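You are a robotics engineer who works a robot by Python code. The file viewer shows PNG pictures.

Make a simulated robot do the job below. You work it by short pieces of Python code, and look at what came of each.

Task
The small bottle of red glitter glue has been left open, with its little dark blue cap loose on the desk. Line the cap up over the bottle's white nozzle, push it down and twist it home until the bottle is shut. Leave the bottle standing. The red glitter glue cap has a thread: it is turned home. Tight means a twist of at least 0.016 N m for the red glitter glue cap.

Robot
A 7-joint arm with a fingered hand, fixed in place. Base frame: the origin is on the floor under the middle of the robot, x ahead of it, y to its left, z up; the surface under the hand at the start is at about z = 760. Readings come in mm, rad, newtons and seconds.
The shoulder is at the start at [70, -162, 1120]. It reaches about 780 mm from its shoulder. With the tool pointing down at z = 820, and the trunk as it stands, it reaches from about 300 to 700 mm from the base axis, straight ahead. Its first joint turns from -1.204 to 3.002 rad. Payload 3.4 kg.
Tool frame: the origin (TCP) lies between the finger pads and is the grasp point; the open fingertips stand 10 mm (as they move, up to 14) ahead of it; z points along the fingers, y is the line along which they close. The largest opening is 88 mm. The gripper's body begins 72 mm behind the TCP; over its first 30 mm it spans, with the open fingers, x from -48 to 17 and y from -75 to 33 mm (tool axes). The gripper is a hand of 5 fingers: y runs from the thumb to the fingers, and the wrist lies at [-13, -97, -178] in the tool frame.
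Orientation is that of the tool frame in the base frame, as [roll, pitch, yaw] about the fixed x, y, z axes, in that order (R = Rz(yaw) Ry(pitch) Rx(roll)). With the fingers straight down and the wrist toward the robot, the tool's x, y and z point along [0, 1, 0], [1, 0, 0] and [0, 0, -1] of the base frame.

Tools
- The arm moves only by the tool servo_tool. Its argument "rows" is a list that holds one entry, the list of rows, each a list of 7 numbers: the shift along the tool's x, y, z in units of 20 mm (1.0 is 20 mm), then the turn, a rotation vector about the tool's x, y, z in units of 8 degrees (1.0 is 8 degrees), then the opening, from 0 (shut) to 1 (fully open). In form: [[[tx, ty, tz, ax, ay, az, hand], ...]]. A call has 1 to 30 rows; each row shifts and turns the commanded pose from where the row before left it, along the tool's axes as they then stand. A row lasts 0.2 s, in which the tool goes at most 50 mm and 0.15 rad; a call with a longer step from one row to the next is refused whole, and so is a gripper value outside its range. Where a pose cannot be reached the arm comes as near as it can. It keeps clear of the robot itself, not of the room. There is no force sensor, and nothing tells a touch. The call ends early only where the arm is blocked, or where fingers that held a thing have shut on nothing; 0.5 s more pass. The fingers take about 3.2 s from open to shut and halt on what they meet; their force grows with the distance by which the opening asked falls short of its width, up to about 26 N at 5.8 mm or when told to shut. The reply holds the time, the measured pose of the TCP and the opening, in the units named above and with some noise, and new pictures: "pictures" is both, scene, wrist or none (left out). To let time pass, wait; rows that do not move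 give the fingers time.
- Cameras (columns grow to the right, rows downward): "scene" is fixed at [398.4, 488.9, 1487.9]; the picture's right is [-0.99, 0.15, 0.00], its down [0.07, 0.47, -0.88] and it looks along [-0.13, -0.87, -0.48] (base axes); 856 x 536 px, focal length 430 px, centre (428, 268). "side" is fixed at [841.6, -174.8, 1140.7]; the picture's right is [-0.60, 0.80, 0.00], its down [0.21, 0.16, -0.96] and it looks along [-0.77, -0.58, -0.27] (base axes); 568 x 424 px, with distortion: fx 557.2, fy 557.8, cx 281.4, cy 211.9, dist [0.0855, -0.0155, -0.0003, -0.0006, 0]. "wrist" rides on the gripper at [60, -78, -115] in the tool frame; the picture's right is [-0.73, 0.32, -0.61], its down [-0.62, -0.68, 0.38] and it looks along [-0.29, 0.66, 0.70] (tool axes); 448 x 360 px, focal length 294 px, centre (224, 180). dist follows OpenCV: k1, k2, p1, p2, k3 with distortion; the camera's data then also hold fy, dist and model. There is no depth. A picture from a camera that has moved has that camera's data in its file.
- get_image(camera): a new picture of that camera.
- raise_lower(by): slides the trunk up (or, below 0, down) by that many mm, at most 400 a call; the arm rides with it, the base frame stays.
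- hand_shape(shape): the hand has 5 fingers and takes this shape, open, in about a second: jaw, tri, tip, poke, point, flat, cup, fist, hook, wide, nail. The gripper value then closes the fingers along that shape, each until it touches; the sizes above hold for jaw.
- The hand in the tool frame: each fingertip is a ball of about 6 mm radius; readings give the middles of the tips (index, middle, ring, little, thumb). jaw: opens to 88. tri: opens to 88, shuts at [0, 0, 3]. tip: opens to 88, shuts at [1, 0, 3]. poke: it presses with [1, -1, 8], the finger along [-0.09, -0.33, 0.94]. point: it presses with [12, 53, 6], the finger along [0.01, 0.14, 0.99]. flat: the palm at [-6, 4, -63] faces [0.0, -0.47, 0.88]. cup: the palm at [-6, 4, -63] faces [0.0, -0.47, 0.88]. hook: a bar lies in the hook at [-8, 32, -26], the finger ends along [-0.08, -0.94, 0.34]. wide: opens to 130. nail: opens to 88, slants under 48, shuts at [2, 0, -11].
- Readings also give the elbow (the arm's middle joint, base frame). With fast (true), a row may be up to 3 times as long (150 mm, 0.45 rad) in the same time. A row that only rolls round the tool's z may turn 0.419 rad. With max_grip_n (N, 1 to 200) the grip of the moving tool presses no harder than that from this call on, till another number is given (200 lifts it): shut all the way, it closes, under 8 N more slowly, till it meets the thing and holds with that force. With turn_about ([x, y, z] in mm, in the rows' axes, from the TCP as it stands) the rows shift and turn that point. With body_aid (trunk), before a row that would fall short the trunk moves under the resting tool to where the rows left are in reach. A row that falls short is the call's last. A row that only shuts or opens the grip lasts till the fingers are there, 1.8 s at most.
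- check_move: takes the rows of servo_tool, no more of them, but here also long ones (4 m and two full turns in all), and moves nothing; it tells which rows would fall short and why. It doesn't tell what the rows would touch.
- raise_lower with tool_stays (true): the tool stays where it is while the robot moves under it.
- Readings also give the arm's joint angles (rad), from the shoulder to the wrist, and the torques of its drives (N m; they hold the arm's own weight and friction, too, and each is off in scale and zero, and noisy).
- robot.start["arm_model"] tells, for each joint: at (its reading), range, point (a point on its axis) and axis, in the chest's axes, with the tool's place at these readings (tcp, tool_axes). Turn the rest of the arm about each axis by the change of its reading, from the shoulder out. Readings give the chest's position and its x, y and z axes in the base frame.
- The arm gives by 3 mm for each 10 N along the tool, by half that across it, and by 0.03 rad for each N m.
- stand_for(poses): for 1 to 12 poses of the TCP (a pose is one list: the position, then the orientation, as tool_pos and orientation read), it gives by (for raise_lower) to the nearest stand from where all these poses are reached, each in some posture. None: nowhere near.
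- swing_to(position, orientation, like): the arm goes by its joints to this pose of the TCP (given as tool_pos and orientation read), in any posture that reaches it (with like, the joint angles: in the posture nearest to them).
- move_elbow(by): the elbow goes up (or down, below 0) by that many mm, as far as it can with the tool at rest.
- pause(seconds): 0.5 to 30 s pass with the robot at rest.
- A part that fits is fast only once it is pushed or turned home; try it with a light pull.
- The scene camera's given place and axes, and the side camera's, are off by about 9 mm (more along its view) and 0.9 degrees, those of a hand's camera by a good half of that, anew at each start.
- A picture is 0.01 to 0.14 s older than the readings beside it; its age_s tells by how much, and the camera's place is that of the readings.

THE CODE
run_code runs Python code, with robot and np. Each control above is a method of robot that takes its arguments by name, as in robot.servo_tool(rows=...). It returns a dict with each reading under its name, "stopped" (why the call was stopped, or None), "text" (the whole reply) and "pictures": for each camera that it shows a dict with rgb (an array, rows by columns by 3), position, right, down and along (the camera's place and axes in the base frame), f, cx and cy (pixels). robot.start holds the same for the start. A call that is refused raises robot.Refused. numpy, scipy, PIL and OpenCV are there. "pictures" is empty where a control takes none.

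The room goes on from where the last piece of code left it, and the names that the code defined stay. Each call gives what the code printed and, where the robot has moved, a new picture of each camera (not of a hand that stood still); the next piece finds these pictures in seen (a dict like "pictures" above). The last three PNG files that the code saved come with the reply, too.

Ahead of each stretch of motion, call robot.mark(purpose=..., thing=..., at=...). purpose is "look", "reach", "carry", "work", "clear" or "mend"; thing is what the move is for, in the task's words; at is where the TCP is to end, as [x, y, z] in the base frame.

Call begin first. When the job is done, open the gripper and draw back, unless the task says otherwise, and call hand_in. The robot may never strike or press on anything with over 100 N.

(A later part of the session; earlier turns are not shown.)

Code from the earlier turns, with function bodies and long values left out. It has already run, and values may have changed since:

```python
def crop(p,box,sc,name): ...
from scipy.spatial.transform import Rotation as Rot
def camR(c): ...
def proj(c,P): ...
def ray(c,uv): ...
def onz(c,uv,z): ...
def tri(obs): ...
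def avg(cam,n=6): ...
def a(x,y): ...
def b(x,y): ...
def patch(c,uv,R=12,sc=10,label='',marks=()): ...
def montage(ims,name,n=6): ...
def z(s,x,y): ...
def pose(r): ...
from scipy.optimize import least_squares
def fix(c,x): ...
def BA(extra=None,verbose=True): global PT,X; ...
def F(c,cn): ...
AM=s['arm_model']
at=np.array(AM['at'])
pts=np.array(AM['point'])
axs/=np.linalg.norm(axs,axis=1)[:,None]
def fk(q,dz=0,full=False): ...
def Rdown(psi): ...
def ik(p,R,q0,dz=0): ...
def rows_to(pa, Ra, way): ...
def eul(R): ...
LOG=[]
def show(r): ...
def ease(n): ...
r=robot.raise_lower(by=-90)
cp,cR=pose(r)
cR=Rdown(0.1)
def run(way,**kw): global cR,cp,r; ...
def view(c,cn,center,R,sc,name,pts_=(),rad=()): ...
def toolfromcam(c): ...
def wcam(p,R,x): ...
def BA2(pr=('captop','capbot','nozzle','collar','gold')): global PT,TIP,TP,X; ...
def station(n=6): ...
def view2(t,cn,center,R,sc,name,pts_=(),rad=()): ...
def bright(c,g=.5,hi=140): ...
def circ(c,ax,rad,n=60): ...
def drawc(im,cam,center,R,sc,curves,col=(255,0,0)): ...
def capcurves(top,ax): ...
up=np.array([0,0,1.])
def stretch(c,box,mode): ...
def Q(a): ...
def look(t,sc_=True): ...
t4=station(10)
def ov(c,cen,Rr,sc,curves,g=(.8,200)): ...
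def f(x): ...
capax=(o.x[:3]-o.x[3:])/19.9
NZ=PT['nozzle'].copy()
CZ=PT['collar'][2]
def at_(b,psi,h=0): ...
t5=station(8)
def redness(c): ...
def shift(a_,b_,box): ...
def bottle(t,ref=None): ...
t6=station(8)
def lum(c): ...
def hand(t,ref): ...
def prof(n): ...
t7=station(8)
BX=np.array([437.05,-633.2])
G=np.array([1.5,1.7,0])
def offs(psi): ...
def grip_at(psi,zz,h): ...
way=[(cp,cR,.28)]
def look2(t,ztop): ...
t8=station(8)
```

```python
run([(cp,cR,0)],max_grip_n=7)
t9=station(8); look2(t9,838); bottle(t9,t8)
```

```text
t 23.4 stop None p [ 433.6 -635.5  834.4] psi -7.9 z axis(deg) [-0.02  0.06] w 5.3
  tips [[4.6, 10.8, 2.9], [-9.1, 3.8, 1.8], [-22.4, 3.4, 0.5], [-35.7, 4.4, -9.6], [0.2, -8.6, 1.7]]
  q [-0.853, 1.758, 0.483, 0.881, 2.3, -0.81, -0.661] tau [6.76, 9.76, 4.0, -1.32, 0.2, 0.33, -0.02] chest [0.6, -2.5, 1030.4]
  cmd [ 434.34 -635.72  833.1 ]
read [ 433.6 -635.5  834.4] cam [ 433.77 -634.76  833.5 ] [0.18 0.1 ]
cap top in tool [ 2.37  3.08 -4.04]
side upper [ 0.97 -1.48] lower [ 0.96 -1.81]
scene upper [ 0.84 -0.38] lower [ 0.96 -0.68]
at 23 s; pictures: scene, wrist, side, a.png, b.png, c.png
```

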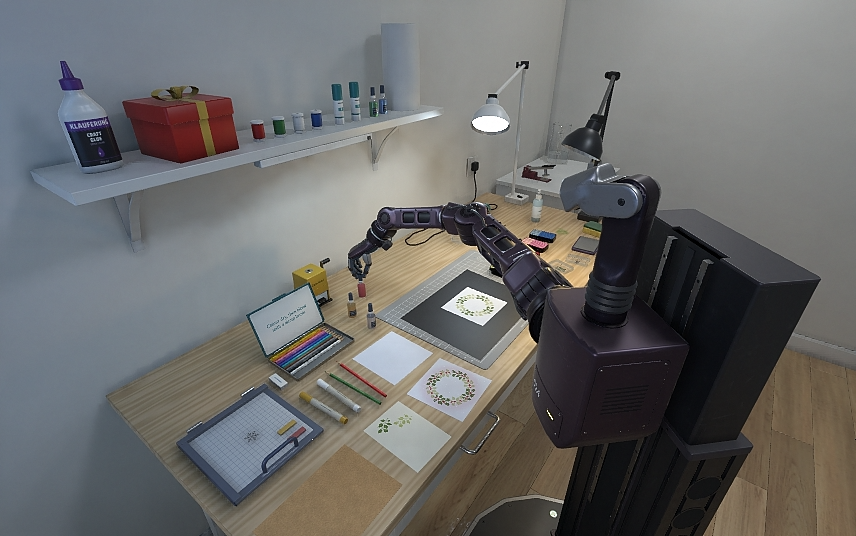

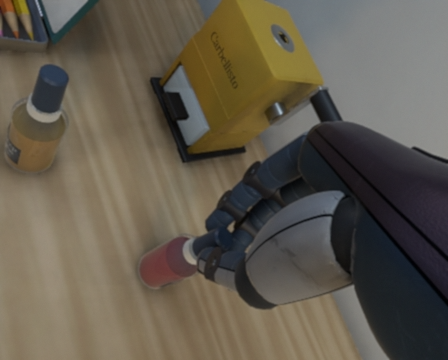

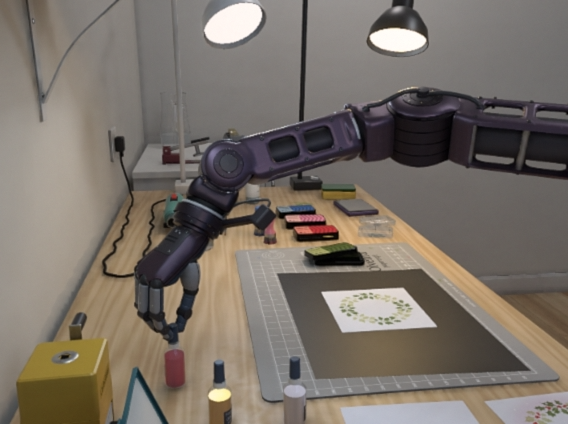

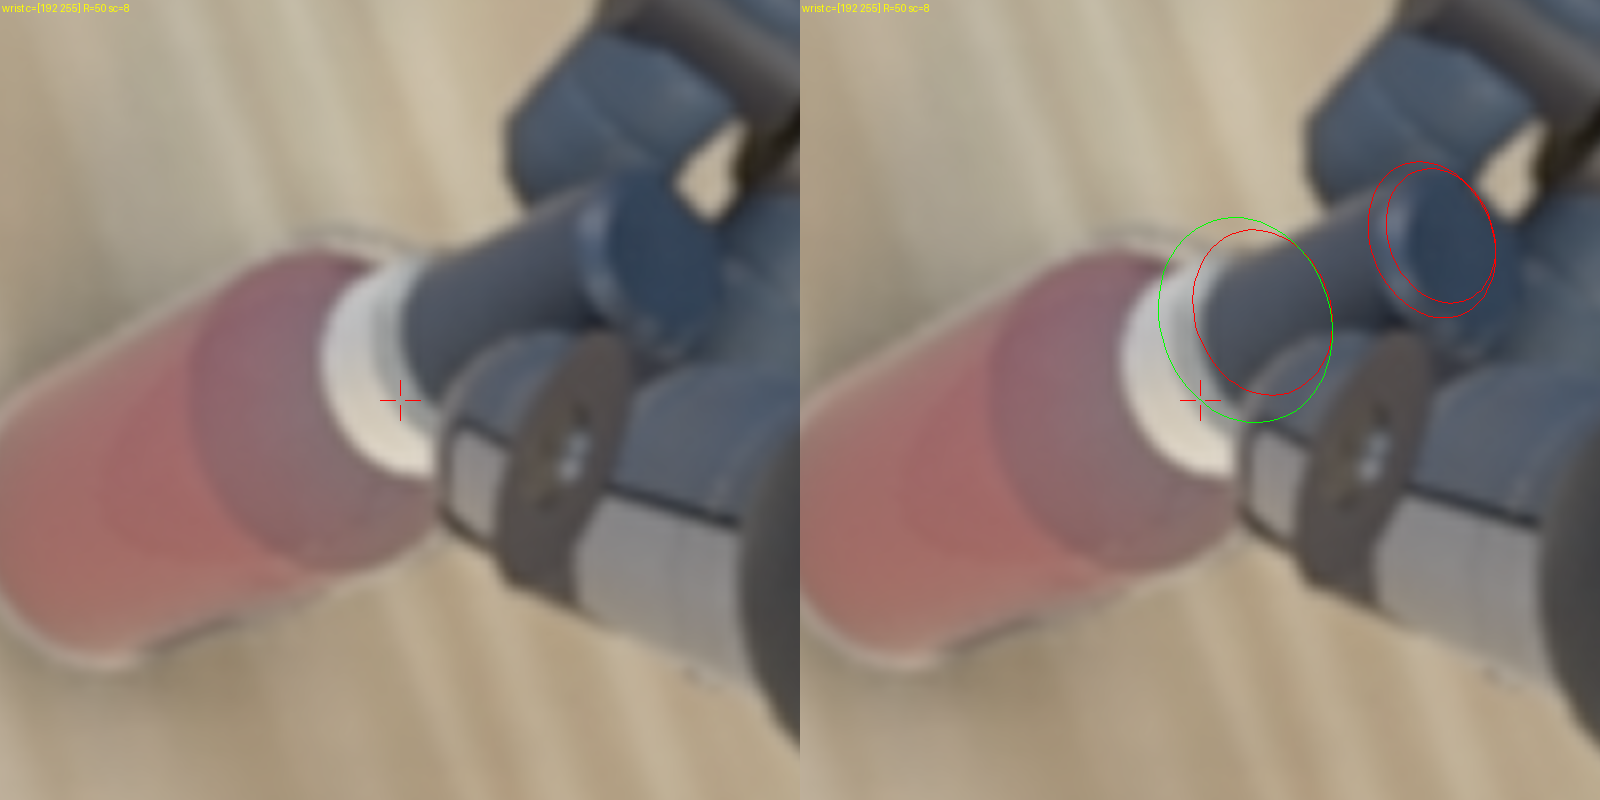

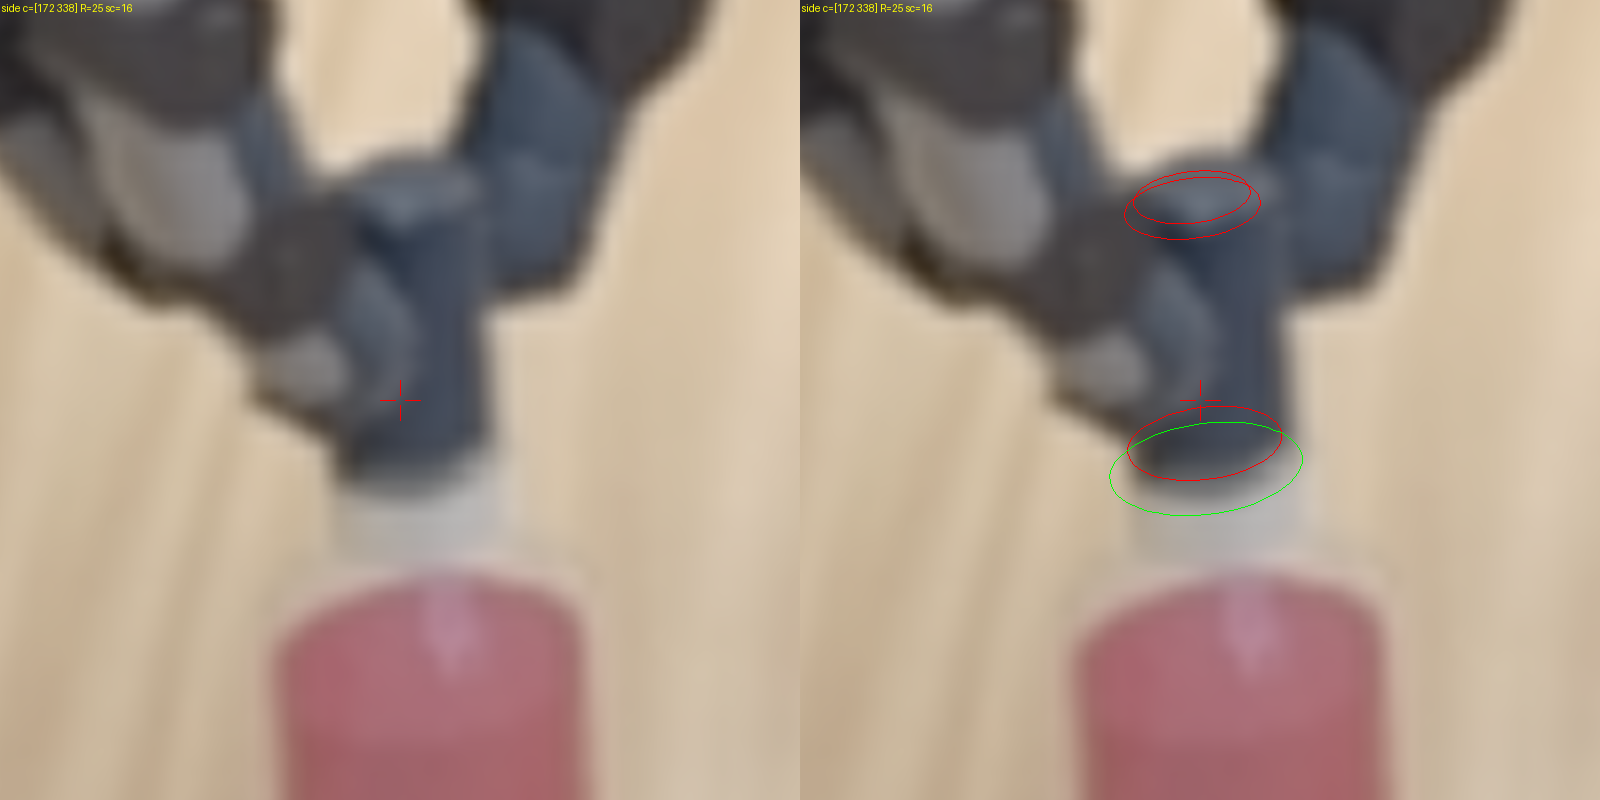

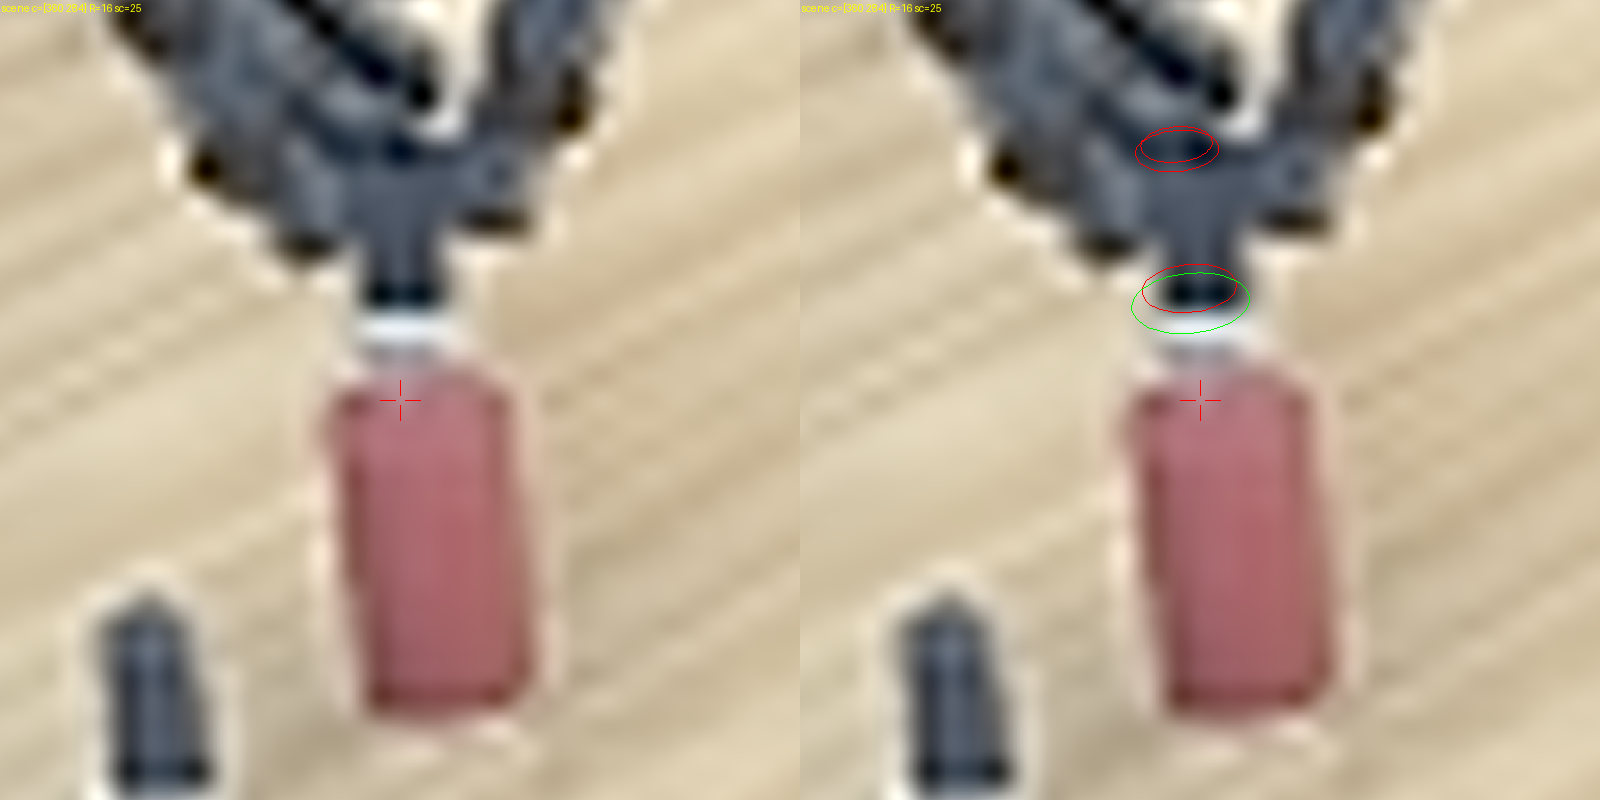

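```python
def bdisp(t,ref):
    a_,b_=redness(ref['S']['side']),redness(t['S']['side']); c_,d_=redness(ref['S']['scene']),redness(t['S']['scene']); out=[]
    for zz,b1,b2 in[(803,(159,347,187,362),(354,281,368,289)),(765,(159,376,188,392),(355,291,368,300))]:
        m=np.r_[shift(a_,b_,b1),shift(c_,d_,b2)]; P=np.r_[BX,zz]; g=lambda P:np.r_[proj(t['C']['side'],P)[0],proj(t['C']['scene'],P)[0]]
        J=np.array([g(P+e)-g(P) for e in np.eye(3)]).T; out.append(np.linalg.lstsq(J,m,rcond=None)[0])
    print('bottle upper',out[0],'lower',out[1]); return out
bdisp(t9,t8); bdisp(t8,t4)
def frames(q):
    R=np.eye(3); t=np.zeros(3); P=[];A=[];Rs=[]
    for i in range(7):
        P.append((R@pts[i]+t)/1000); A.append(R@axs[i]); Ri=Rot.from_rotvec(axs[i]*(q[i]-at[i])).as_matrix(); t=t+R@(pts[i]-Ri@pts[i]); R=R@Ri; Rs.append((R,t))
    return np.array(P),np.array(A),Rs,(R@np.array(AM['tcp'])+t)/1000
coms=[(2,(pts[2]+pts[3])/2),(3,pts[4]),(4,(pts[4]+pts[5])/2),(5,pts[5]),(6,(pts[6]*2+np.array(AM['tcp']))/3)]
def grav(q,x):
    P,A,Rs,_=frames(q); tau=np.zeros(7)
    for k,(l,c0) in enumerate(coms):
        c_=(Rs[l][0]@(c0+x[5+3*k:8+3*k])+Rs[l][1])/1000
        for j in range(l+1): tau[j]+=A[j]@np.cross(c_-P[j],[0,0,9.81*x[k]])
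    return tau*(1+x[20:27])+x[27:34]
SG=np.array([.25,.25,.2,.2,.08,.08,.04])
def gfit(idx):
    global GX
    x0=np.r_[1.5,.7,.7,.3,.6,np.zeros(29)]; sp=np.r_[[.7]*5,[20]*15,[.05]*7,SG*2]
    f=lambda x:np.r_[np.ravel([(grav(LOG[i]['joint angles'],x)-LOG[i]['joint torques'])/SG for i in idx]),(x-x0)/sp]
    GX=least_squares(f,x0,x_scale=sp).x
def force(e):
    P,A,_,tcp=frames(e['joint angles']); J=np.array([-np.cross(A[j],tcp-P[j])[2] for j in range(7)]); d=np.array(e['joint torques'])-grav(e['joint angles'],GX)
    Fz=(J/SG)@(d/SG)/((J/SG)@(J/SG)); return round(Fz,1),d-J*Fz
FREE=[0,1,2,3,4,5,8,9]; gfit(FREE)
for i,e in enumerate(LOG): print(i,e['time'],*force(e))
robot.mark(purpose='work',thing='little dark blue cap: press and twist it home clockwise',at=[435,-634,830])
A=cp.copy(); run([(A-[0,0,dz],cR,0) for dz in(1,2,2.8)],max_grip_n=14); print('Fz',force(r))
t10=station(8); look2(t10,838); bdisp(t10,t8); hand(t10,t9)
```

```text
bottle upper [-2.55 -1.07  0.43] lower [-2.9  -1.49  0.51]
bottle upper [0.12 1.42 0.  ] lower [-0.06  1.31 -0.24]
0 1.7 0.2 [-0.05 -0.29 -0.04  0.   -0.07  0.09 -0.03]
1 5.1 -0.4 [ 0.46 -0.57  0.18  0.17 -0.04 -0.08  0.02]
2 6.4 -0.1 [-0.28  0.33 -0.13 -0.26  0.07  0.07  0.  ]
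3 8.4 0.5 [ 0.14  0.09 -0.02 -0.04 -0.02 -0.07 -0.01]
4 11.1 0.0 [-0.34  0.4  -0.14 -0.14  0.05  0.06 -0.03]
5 12.7 -0.1 [-0.27  0.3  -0.04 -0.11  0.05  0.02 -0.04]
6 13.7 1.3 [-0.19  0.32 -0.   -0.32 -0.04 -0.03 -0.04]
7 16.7 2.9 [-0.01  0.02 -0.36  0.32 -0.13 -0.13  0.03]
8 20.9 -0.2 [ 0.14  0.06  0.1   0.23 -0.09 -0.06  0.06]
9 23.4 0.1 [ 0.26 -0.33  0.08  0.19  0.03 -0.02  0.02]
t 24.4 stop None p [ 433.3 -634.   833. ] psi -7.9 z axis(deg) [0.23 0.14] w 2.8
  tips [[6.3, 10.7, 4.0], [-9.5, 0.4, 1.9], [-22.7, 1.8, 0.4], [-35.3, 3.1, -9.9], [-0.5, -6.7, 2.8]]
  q [-0.848, 1.752, 0.48, 0.89, 2.293, -0.805, -0.656] tau [5.07, 9.38, 3.2, -1.07, 0.03, 0.06, -0.1] chest [0.2, -2.1, 1030.5]
  cmd [ 434.34 -635.72  830.3 ]
Fz (np.float64(3.3), array([-0.24,  0.21,  0.17,  0.08,  0.03, -0.07, -0.03]))
read [ 433.3 -634.   833. ] cam [ 433.73 -632.63  831.27] [0.33 0.18]
cap top in tool [ 0.62  3.51 -5.85]
bottle upper [-2.32 -0.55  0.49] lower [-2.66 -1.41  0.55]
hand side px [0.93 0.57] fingers [ 1.05 -0.89] cap in wrist [ 2.17 -0.7 ]
at 24 s; pictures: scene, wrist, side, a.png, b.png, c.png
```

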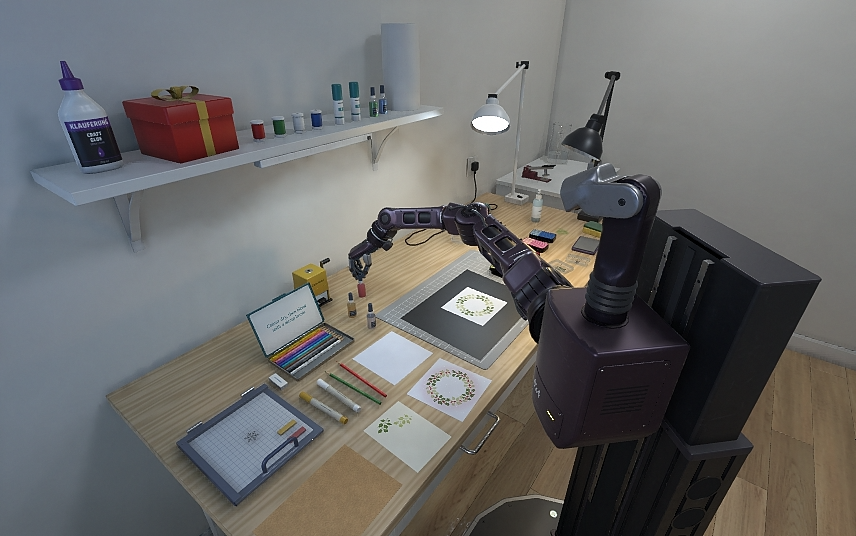

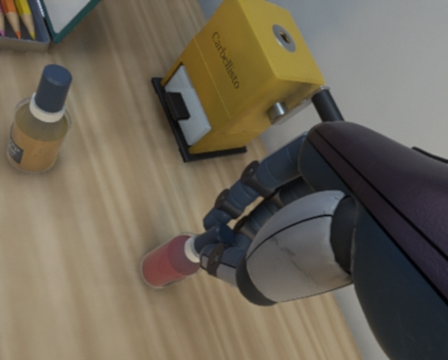

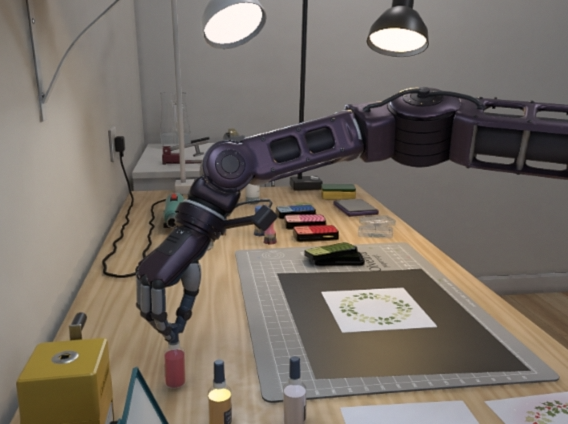

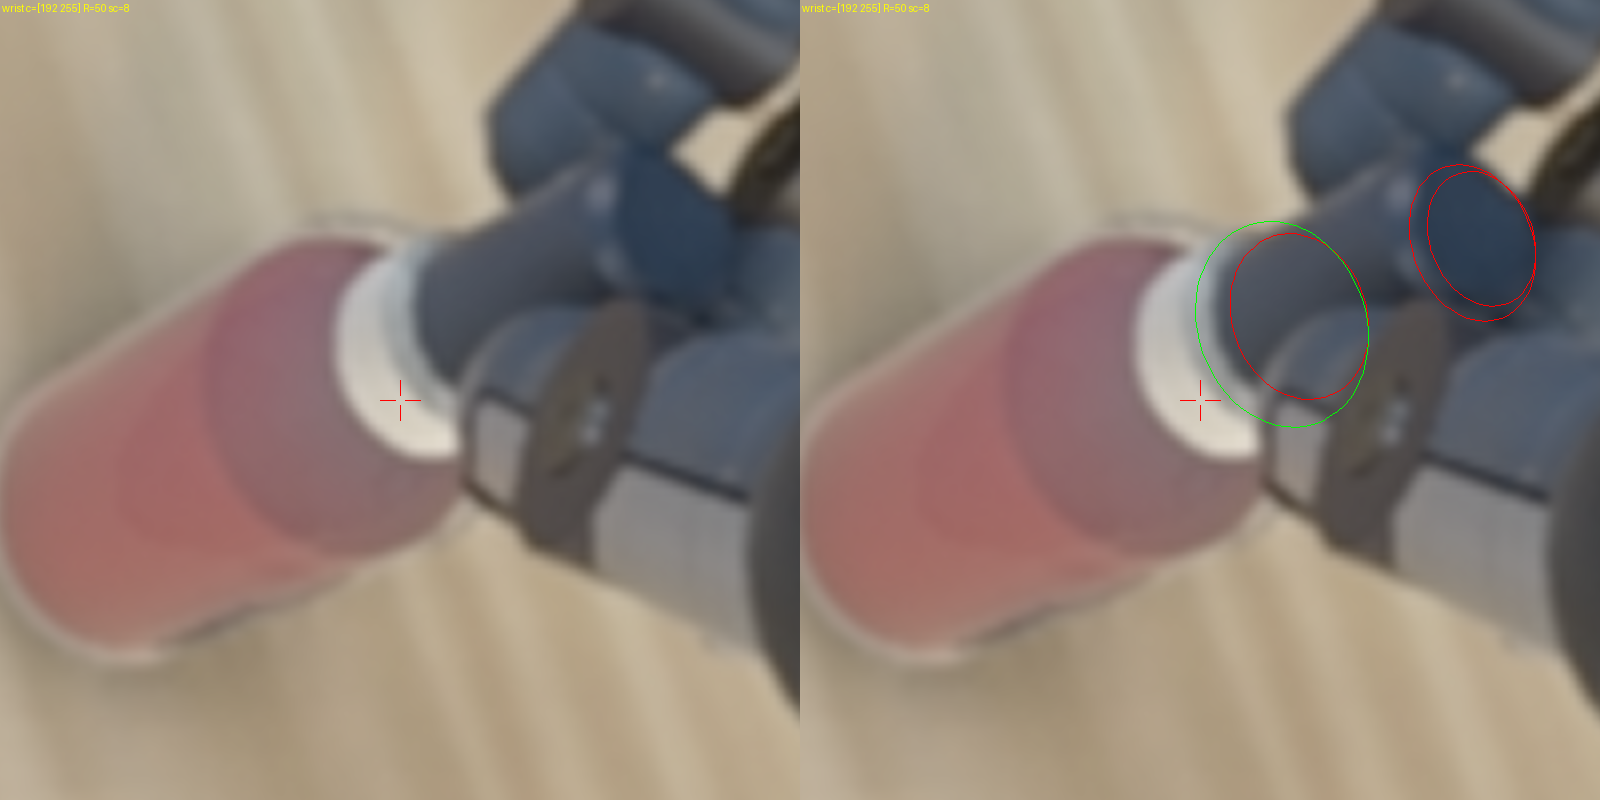

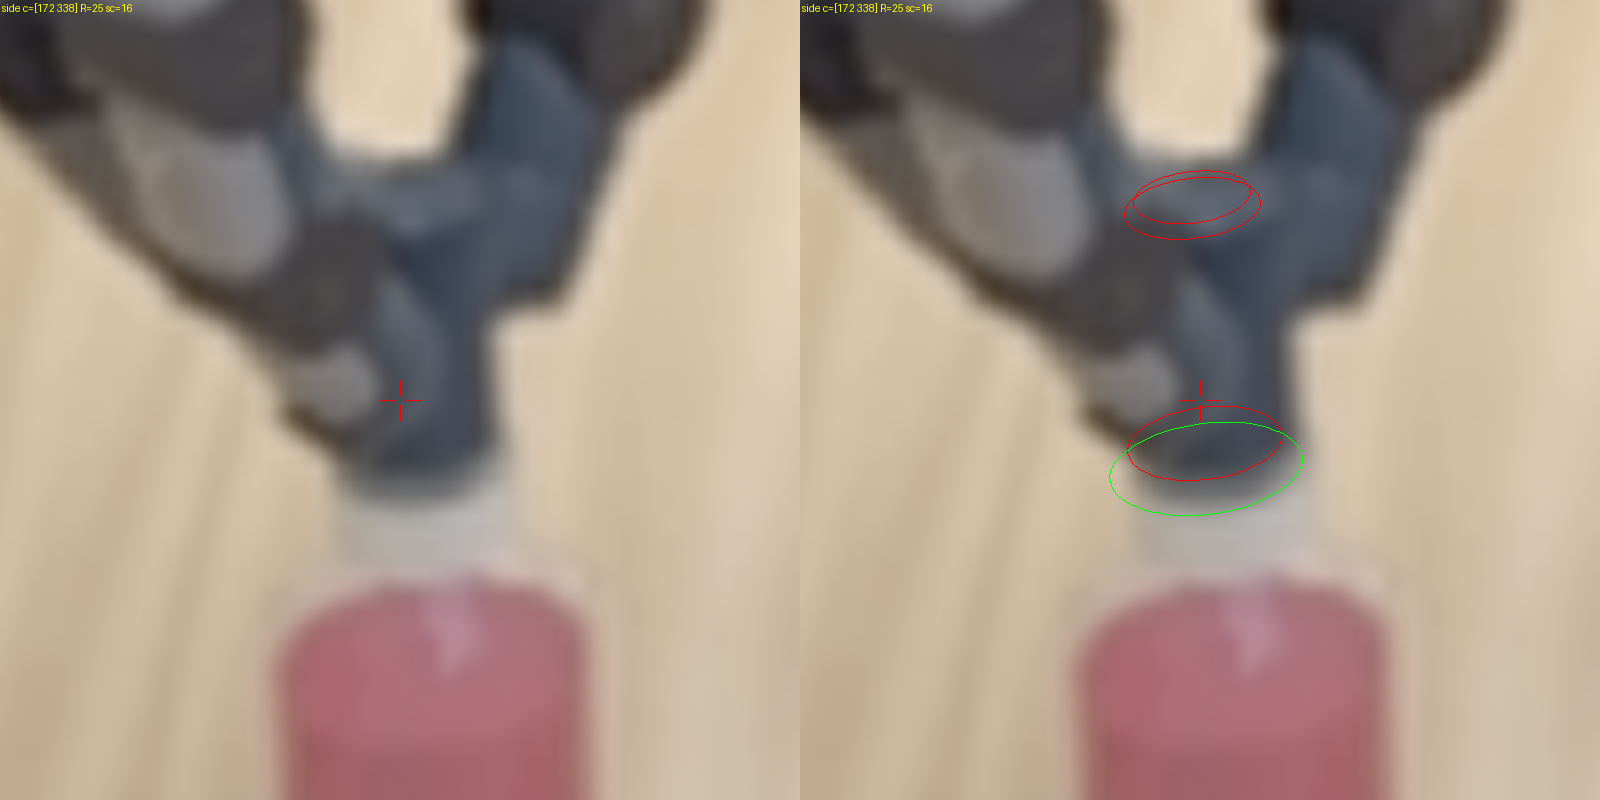

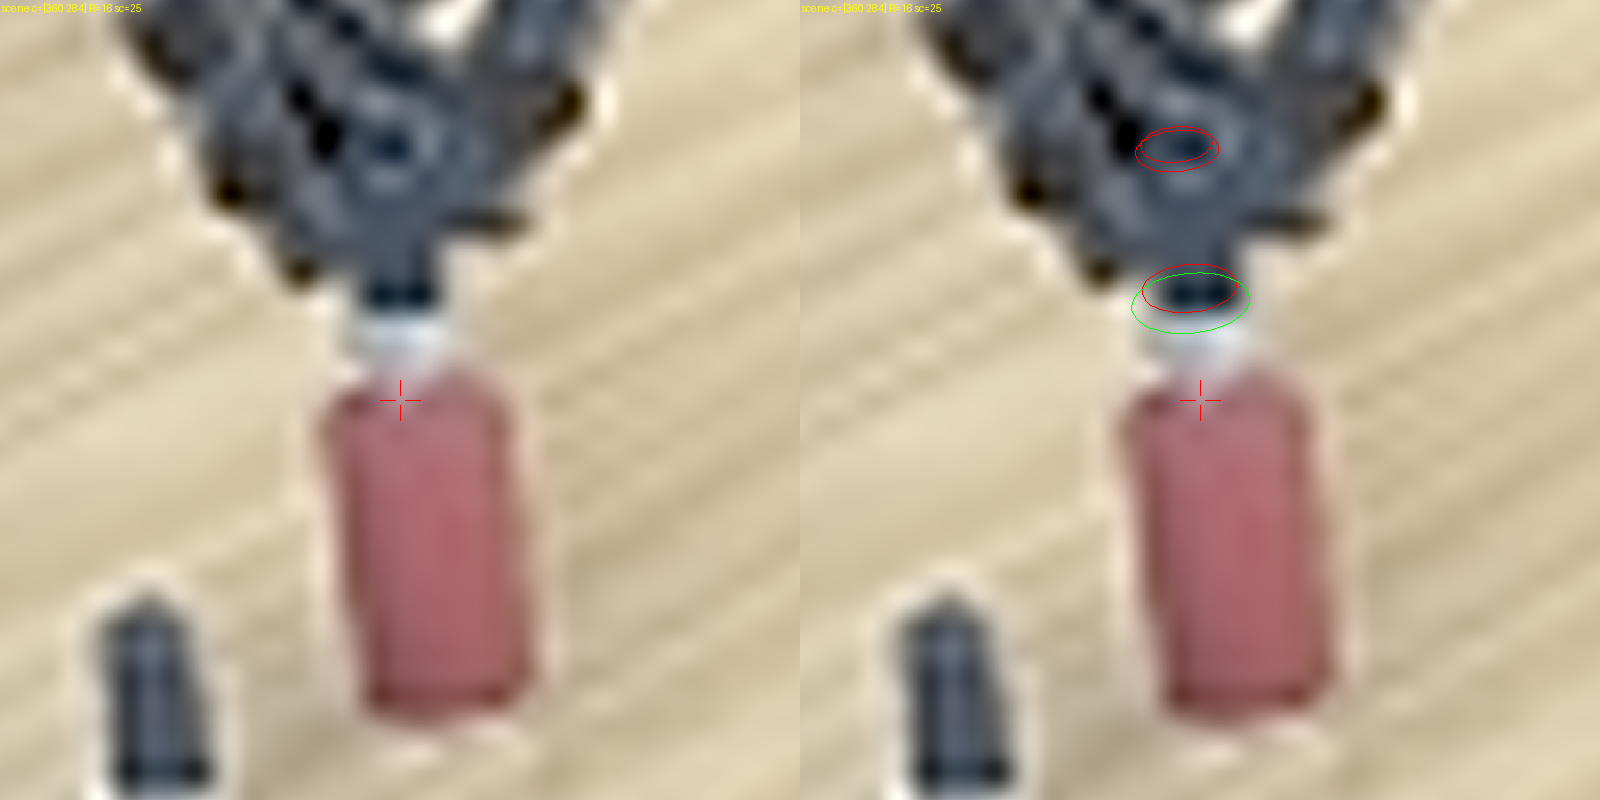

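```python
def psi_of(R): return np.degrees(np.arctan2(R[1,1],R[0,1]))
def twist(g,psi1,dz,n=13,h=0):
    g=np.r_[g,0]; ps=psi_of(cR); c0=cp+cR@g+offs(ps); way=[]
    for u in prof(n):
        psi=ps+(psi1-ps)*u; R=Rdown(psi); way.append((c0-[0,0,dz*u]-R@g-offs(psi),R,h))
    return way
way=twist([1.0,2.9],-110,1.3); print(robot.check_move(rows=rows_to(cp,cR,way))['text'])
run(way); print('Fz',force(r))
BX=BX+[-2.3,-1.2]
t11=station(8); look2(t11,837.5); bdisp(t11,t10)
```

```text
every row is in reach
fingertips at the last pose, as now bent (base frame): [[439.0, -644.0, 826.0], [429.0, -630.0, 827.0], [415.0, -626.0, 829.0], [404.0, -623.0, 839.0], [439.0, -626.0, 827.0]]
t 27.4 stop None p [ 436.8 -632.8  833.2] psi -110.1 z axis(deg) [ 0.26 -0.13] w 2.9
  tips [[6.3, 10.7, 4.0], [-8.7, 1.0, 1.0], [-22.7, 1.8, 0.4], [-35.3, 3.1, -9.9], [1.1, -5.9, 2.9]]
  q [-1.045, 2.187, 0.234, 0.908, 1.717, -1.173, 1.765] tau [8.18, 6.01, 2.06, -2.07, 0.02, -0.02, -0.09] chest [0.3, -1.7, 1030.5]
  cmd [ 438.22 -633.7   829.  ]
Fz (np.float64(5.1), array([-0.57,  0.85,  0.31, -0.05,  0.04,  0.07, -0.01]))
read [ 436.8 -632.8  833.2] cam [ 436.37 -631.3   831.65] [ 0.15 -0.18]
cap top in tool [-0.9   2.84 -5.07]
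bottle upper [ 1.02 -1.18  0.01] lower [0.35 0.23 0.24]
at 27 s; pictures: scene, wrist, side, a.png, b.png, c.png
```

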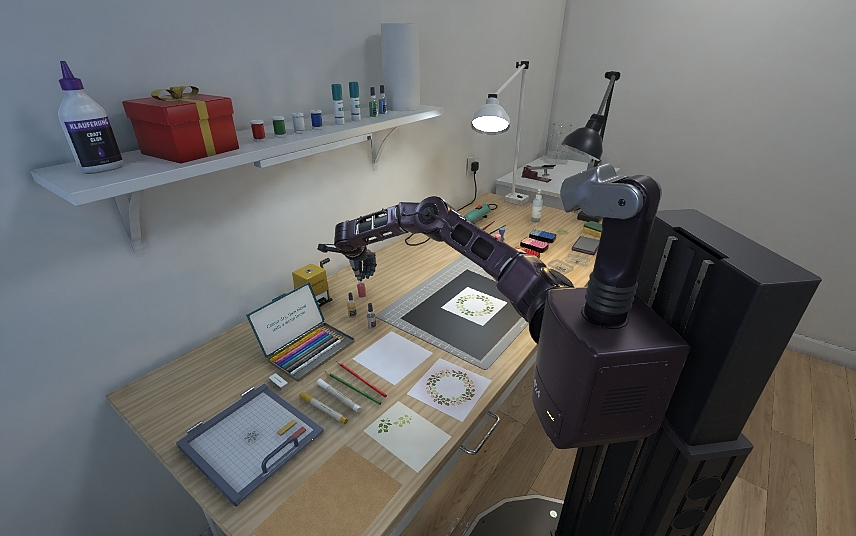

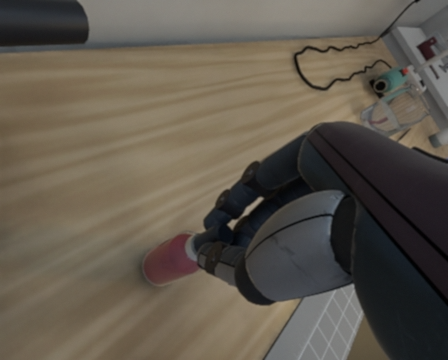

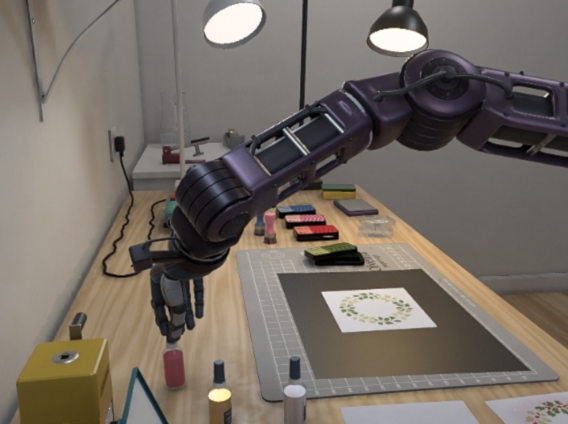

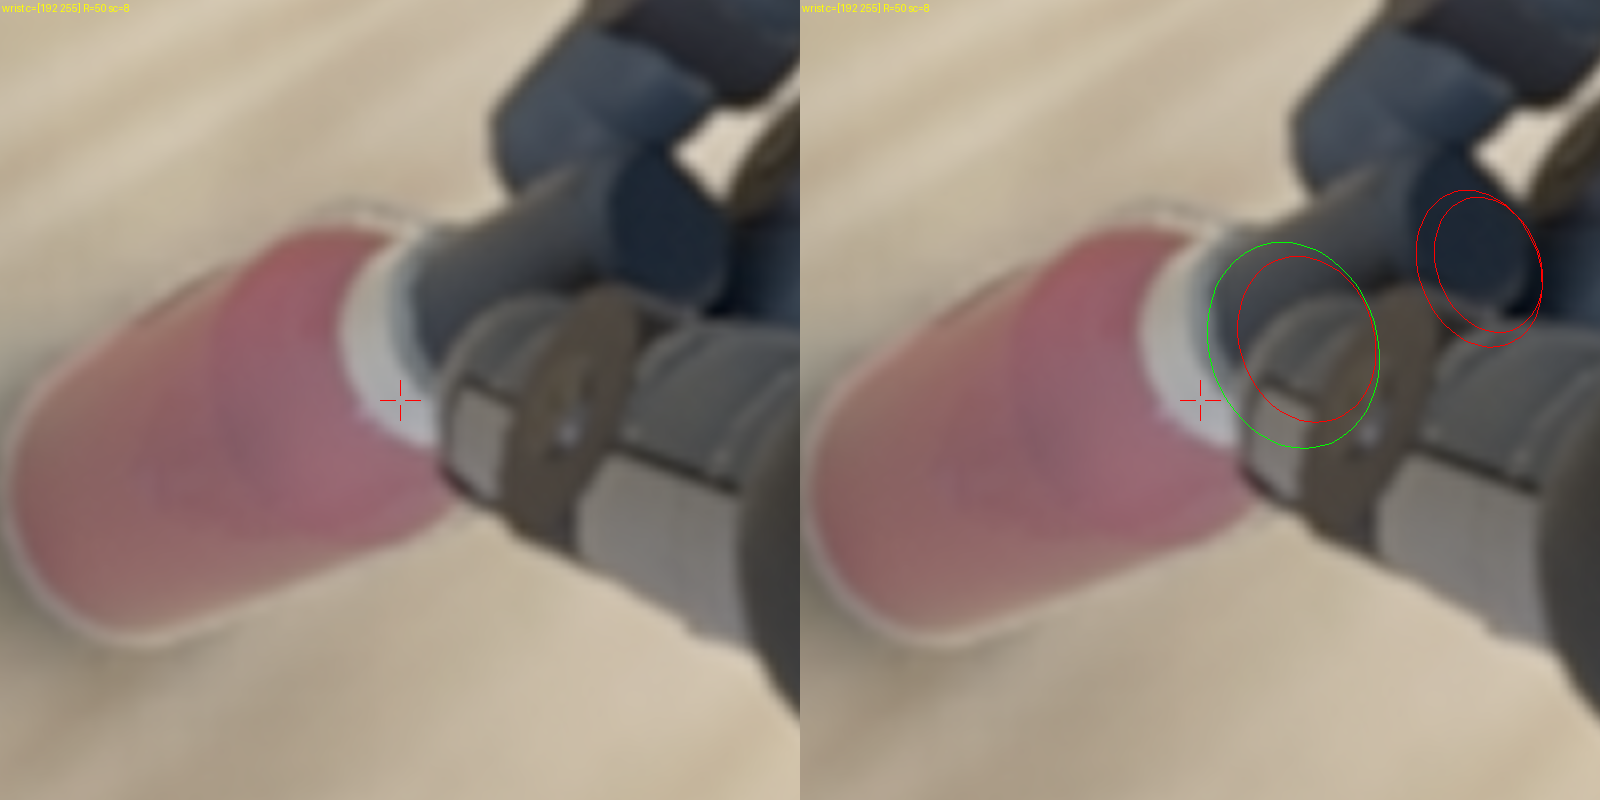

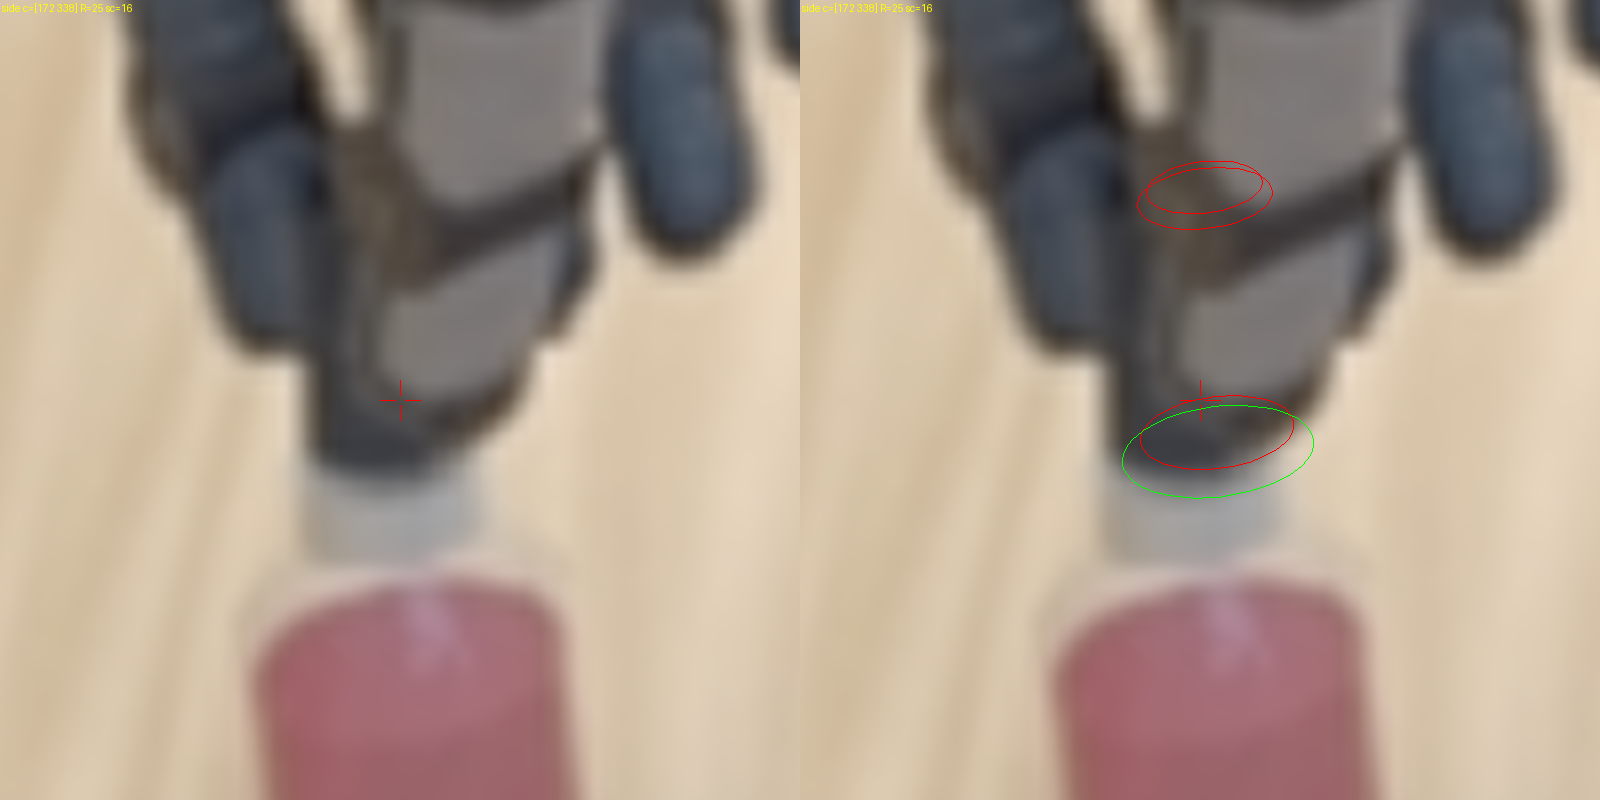

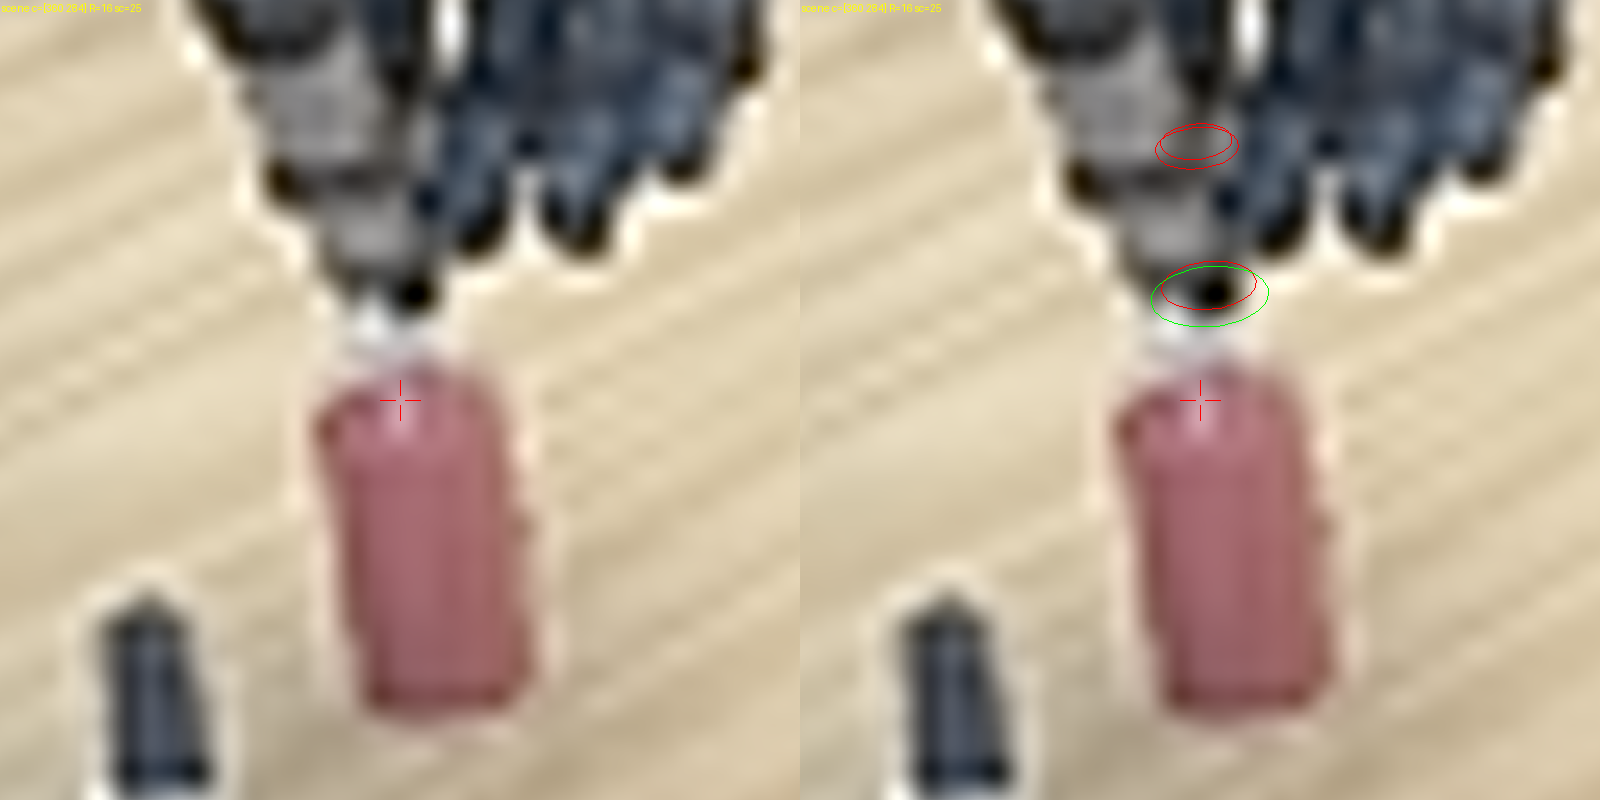

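```python
def offs(psi): u=(-10-psi)/100; return np.array([-.6,1.3,.2])*(1-u)+np.array([-1.4,1.3,.2])*u
G=np.array([1.4,2.0,0]); BX=np.array([435.1,-634.0])
robot.mark(purpose='reach',thing='little dark blue cap: new grip for the next twist',at=[433,-635,833])
def back(d0,psi1,zz,h=.28,n=13):
    A=cp+d0; ps=psi_of(cR); e=A-grip_at(ps,zz,0)[0]
    way=[(A,cR,0),(A,cR,h)]
    for u in prof(n):
        p,R,_=grip_at(ps+(psi1-ps)*u,zz,h); way.append((p+e*(1-u),R,h))
    return way
way=back(np.array([-1,1.8,1.8]),-10,832.6); print(robot.check_move(rows=rows_to(cp,cR,way))['text'])
run(way); print('Fz',force(r))
t12=station(8); look2(t12,837.1); bdisp(t12,t4)
```

```text
every row is in reach
fingertips at the last pose, as now bent (base frame): [[444.0, -631.0, 829.0], [432.0, -644.0, 832.0], [430.0, -658.0, 833.0], [429.0, -670.0, 843.0], [427.0, -633.0, 831.0]]
t 31.5 stop None p [ 432.9 -635.2  833.7] psi -10.0 z axis(deg) [-0.    0.18] w 26.5
  tips [[4.1, 18.6, 3.5], [-8.3, 17.5, 3.0], [-23.6, 18.3, 0.8], [-35.9, 20.1, -9.9], [-0.7, -18.9, 2.2]]
  q [-0.792, 1.745, 0.436, 0.918, 2.241, -0.787, -0.585] tau [5.99, 11.3, 4.21, -1.46, 0.19, 0.37, -0.08] chest [1.6, -2.9, 1029.3]
  cmd [ 433.49 -636.33  832.4 ]
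Fz (np.float64(-0.1), array([-0.46,  0.43,  0.09,  0.01,  0.03, -0.02, -0.04]))
read [ 432.9 -635.2  833.7] cam [ 433.23 -633.88  832.63] [0.03 0.24]
cap top in tool [ 0.9   1.91 -3.93]
bottle upper [-2.81  0.32 -0.17] lower [-2.85  0.23 -0.2 ]
at 31 s; pictures: scene, wrist, side, a.png, b.png, c.png
```

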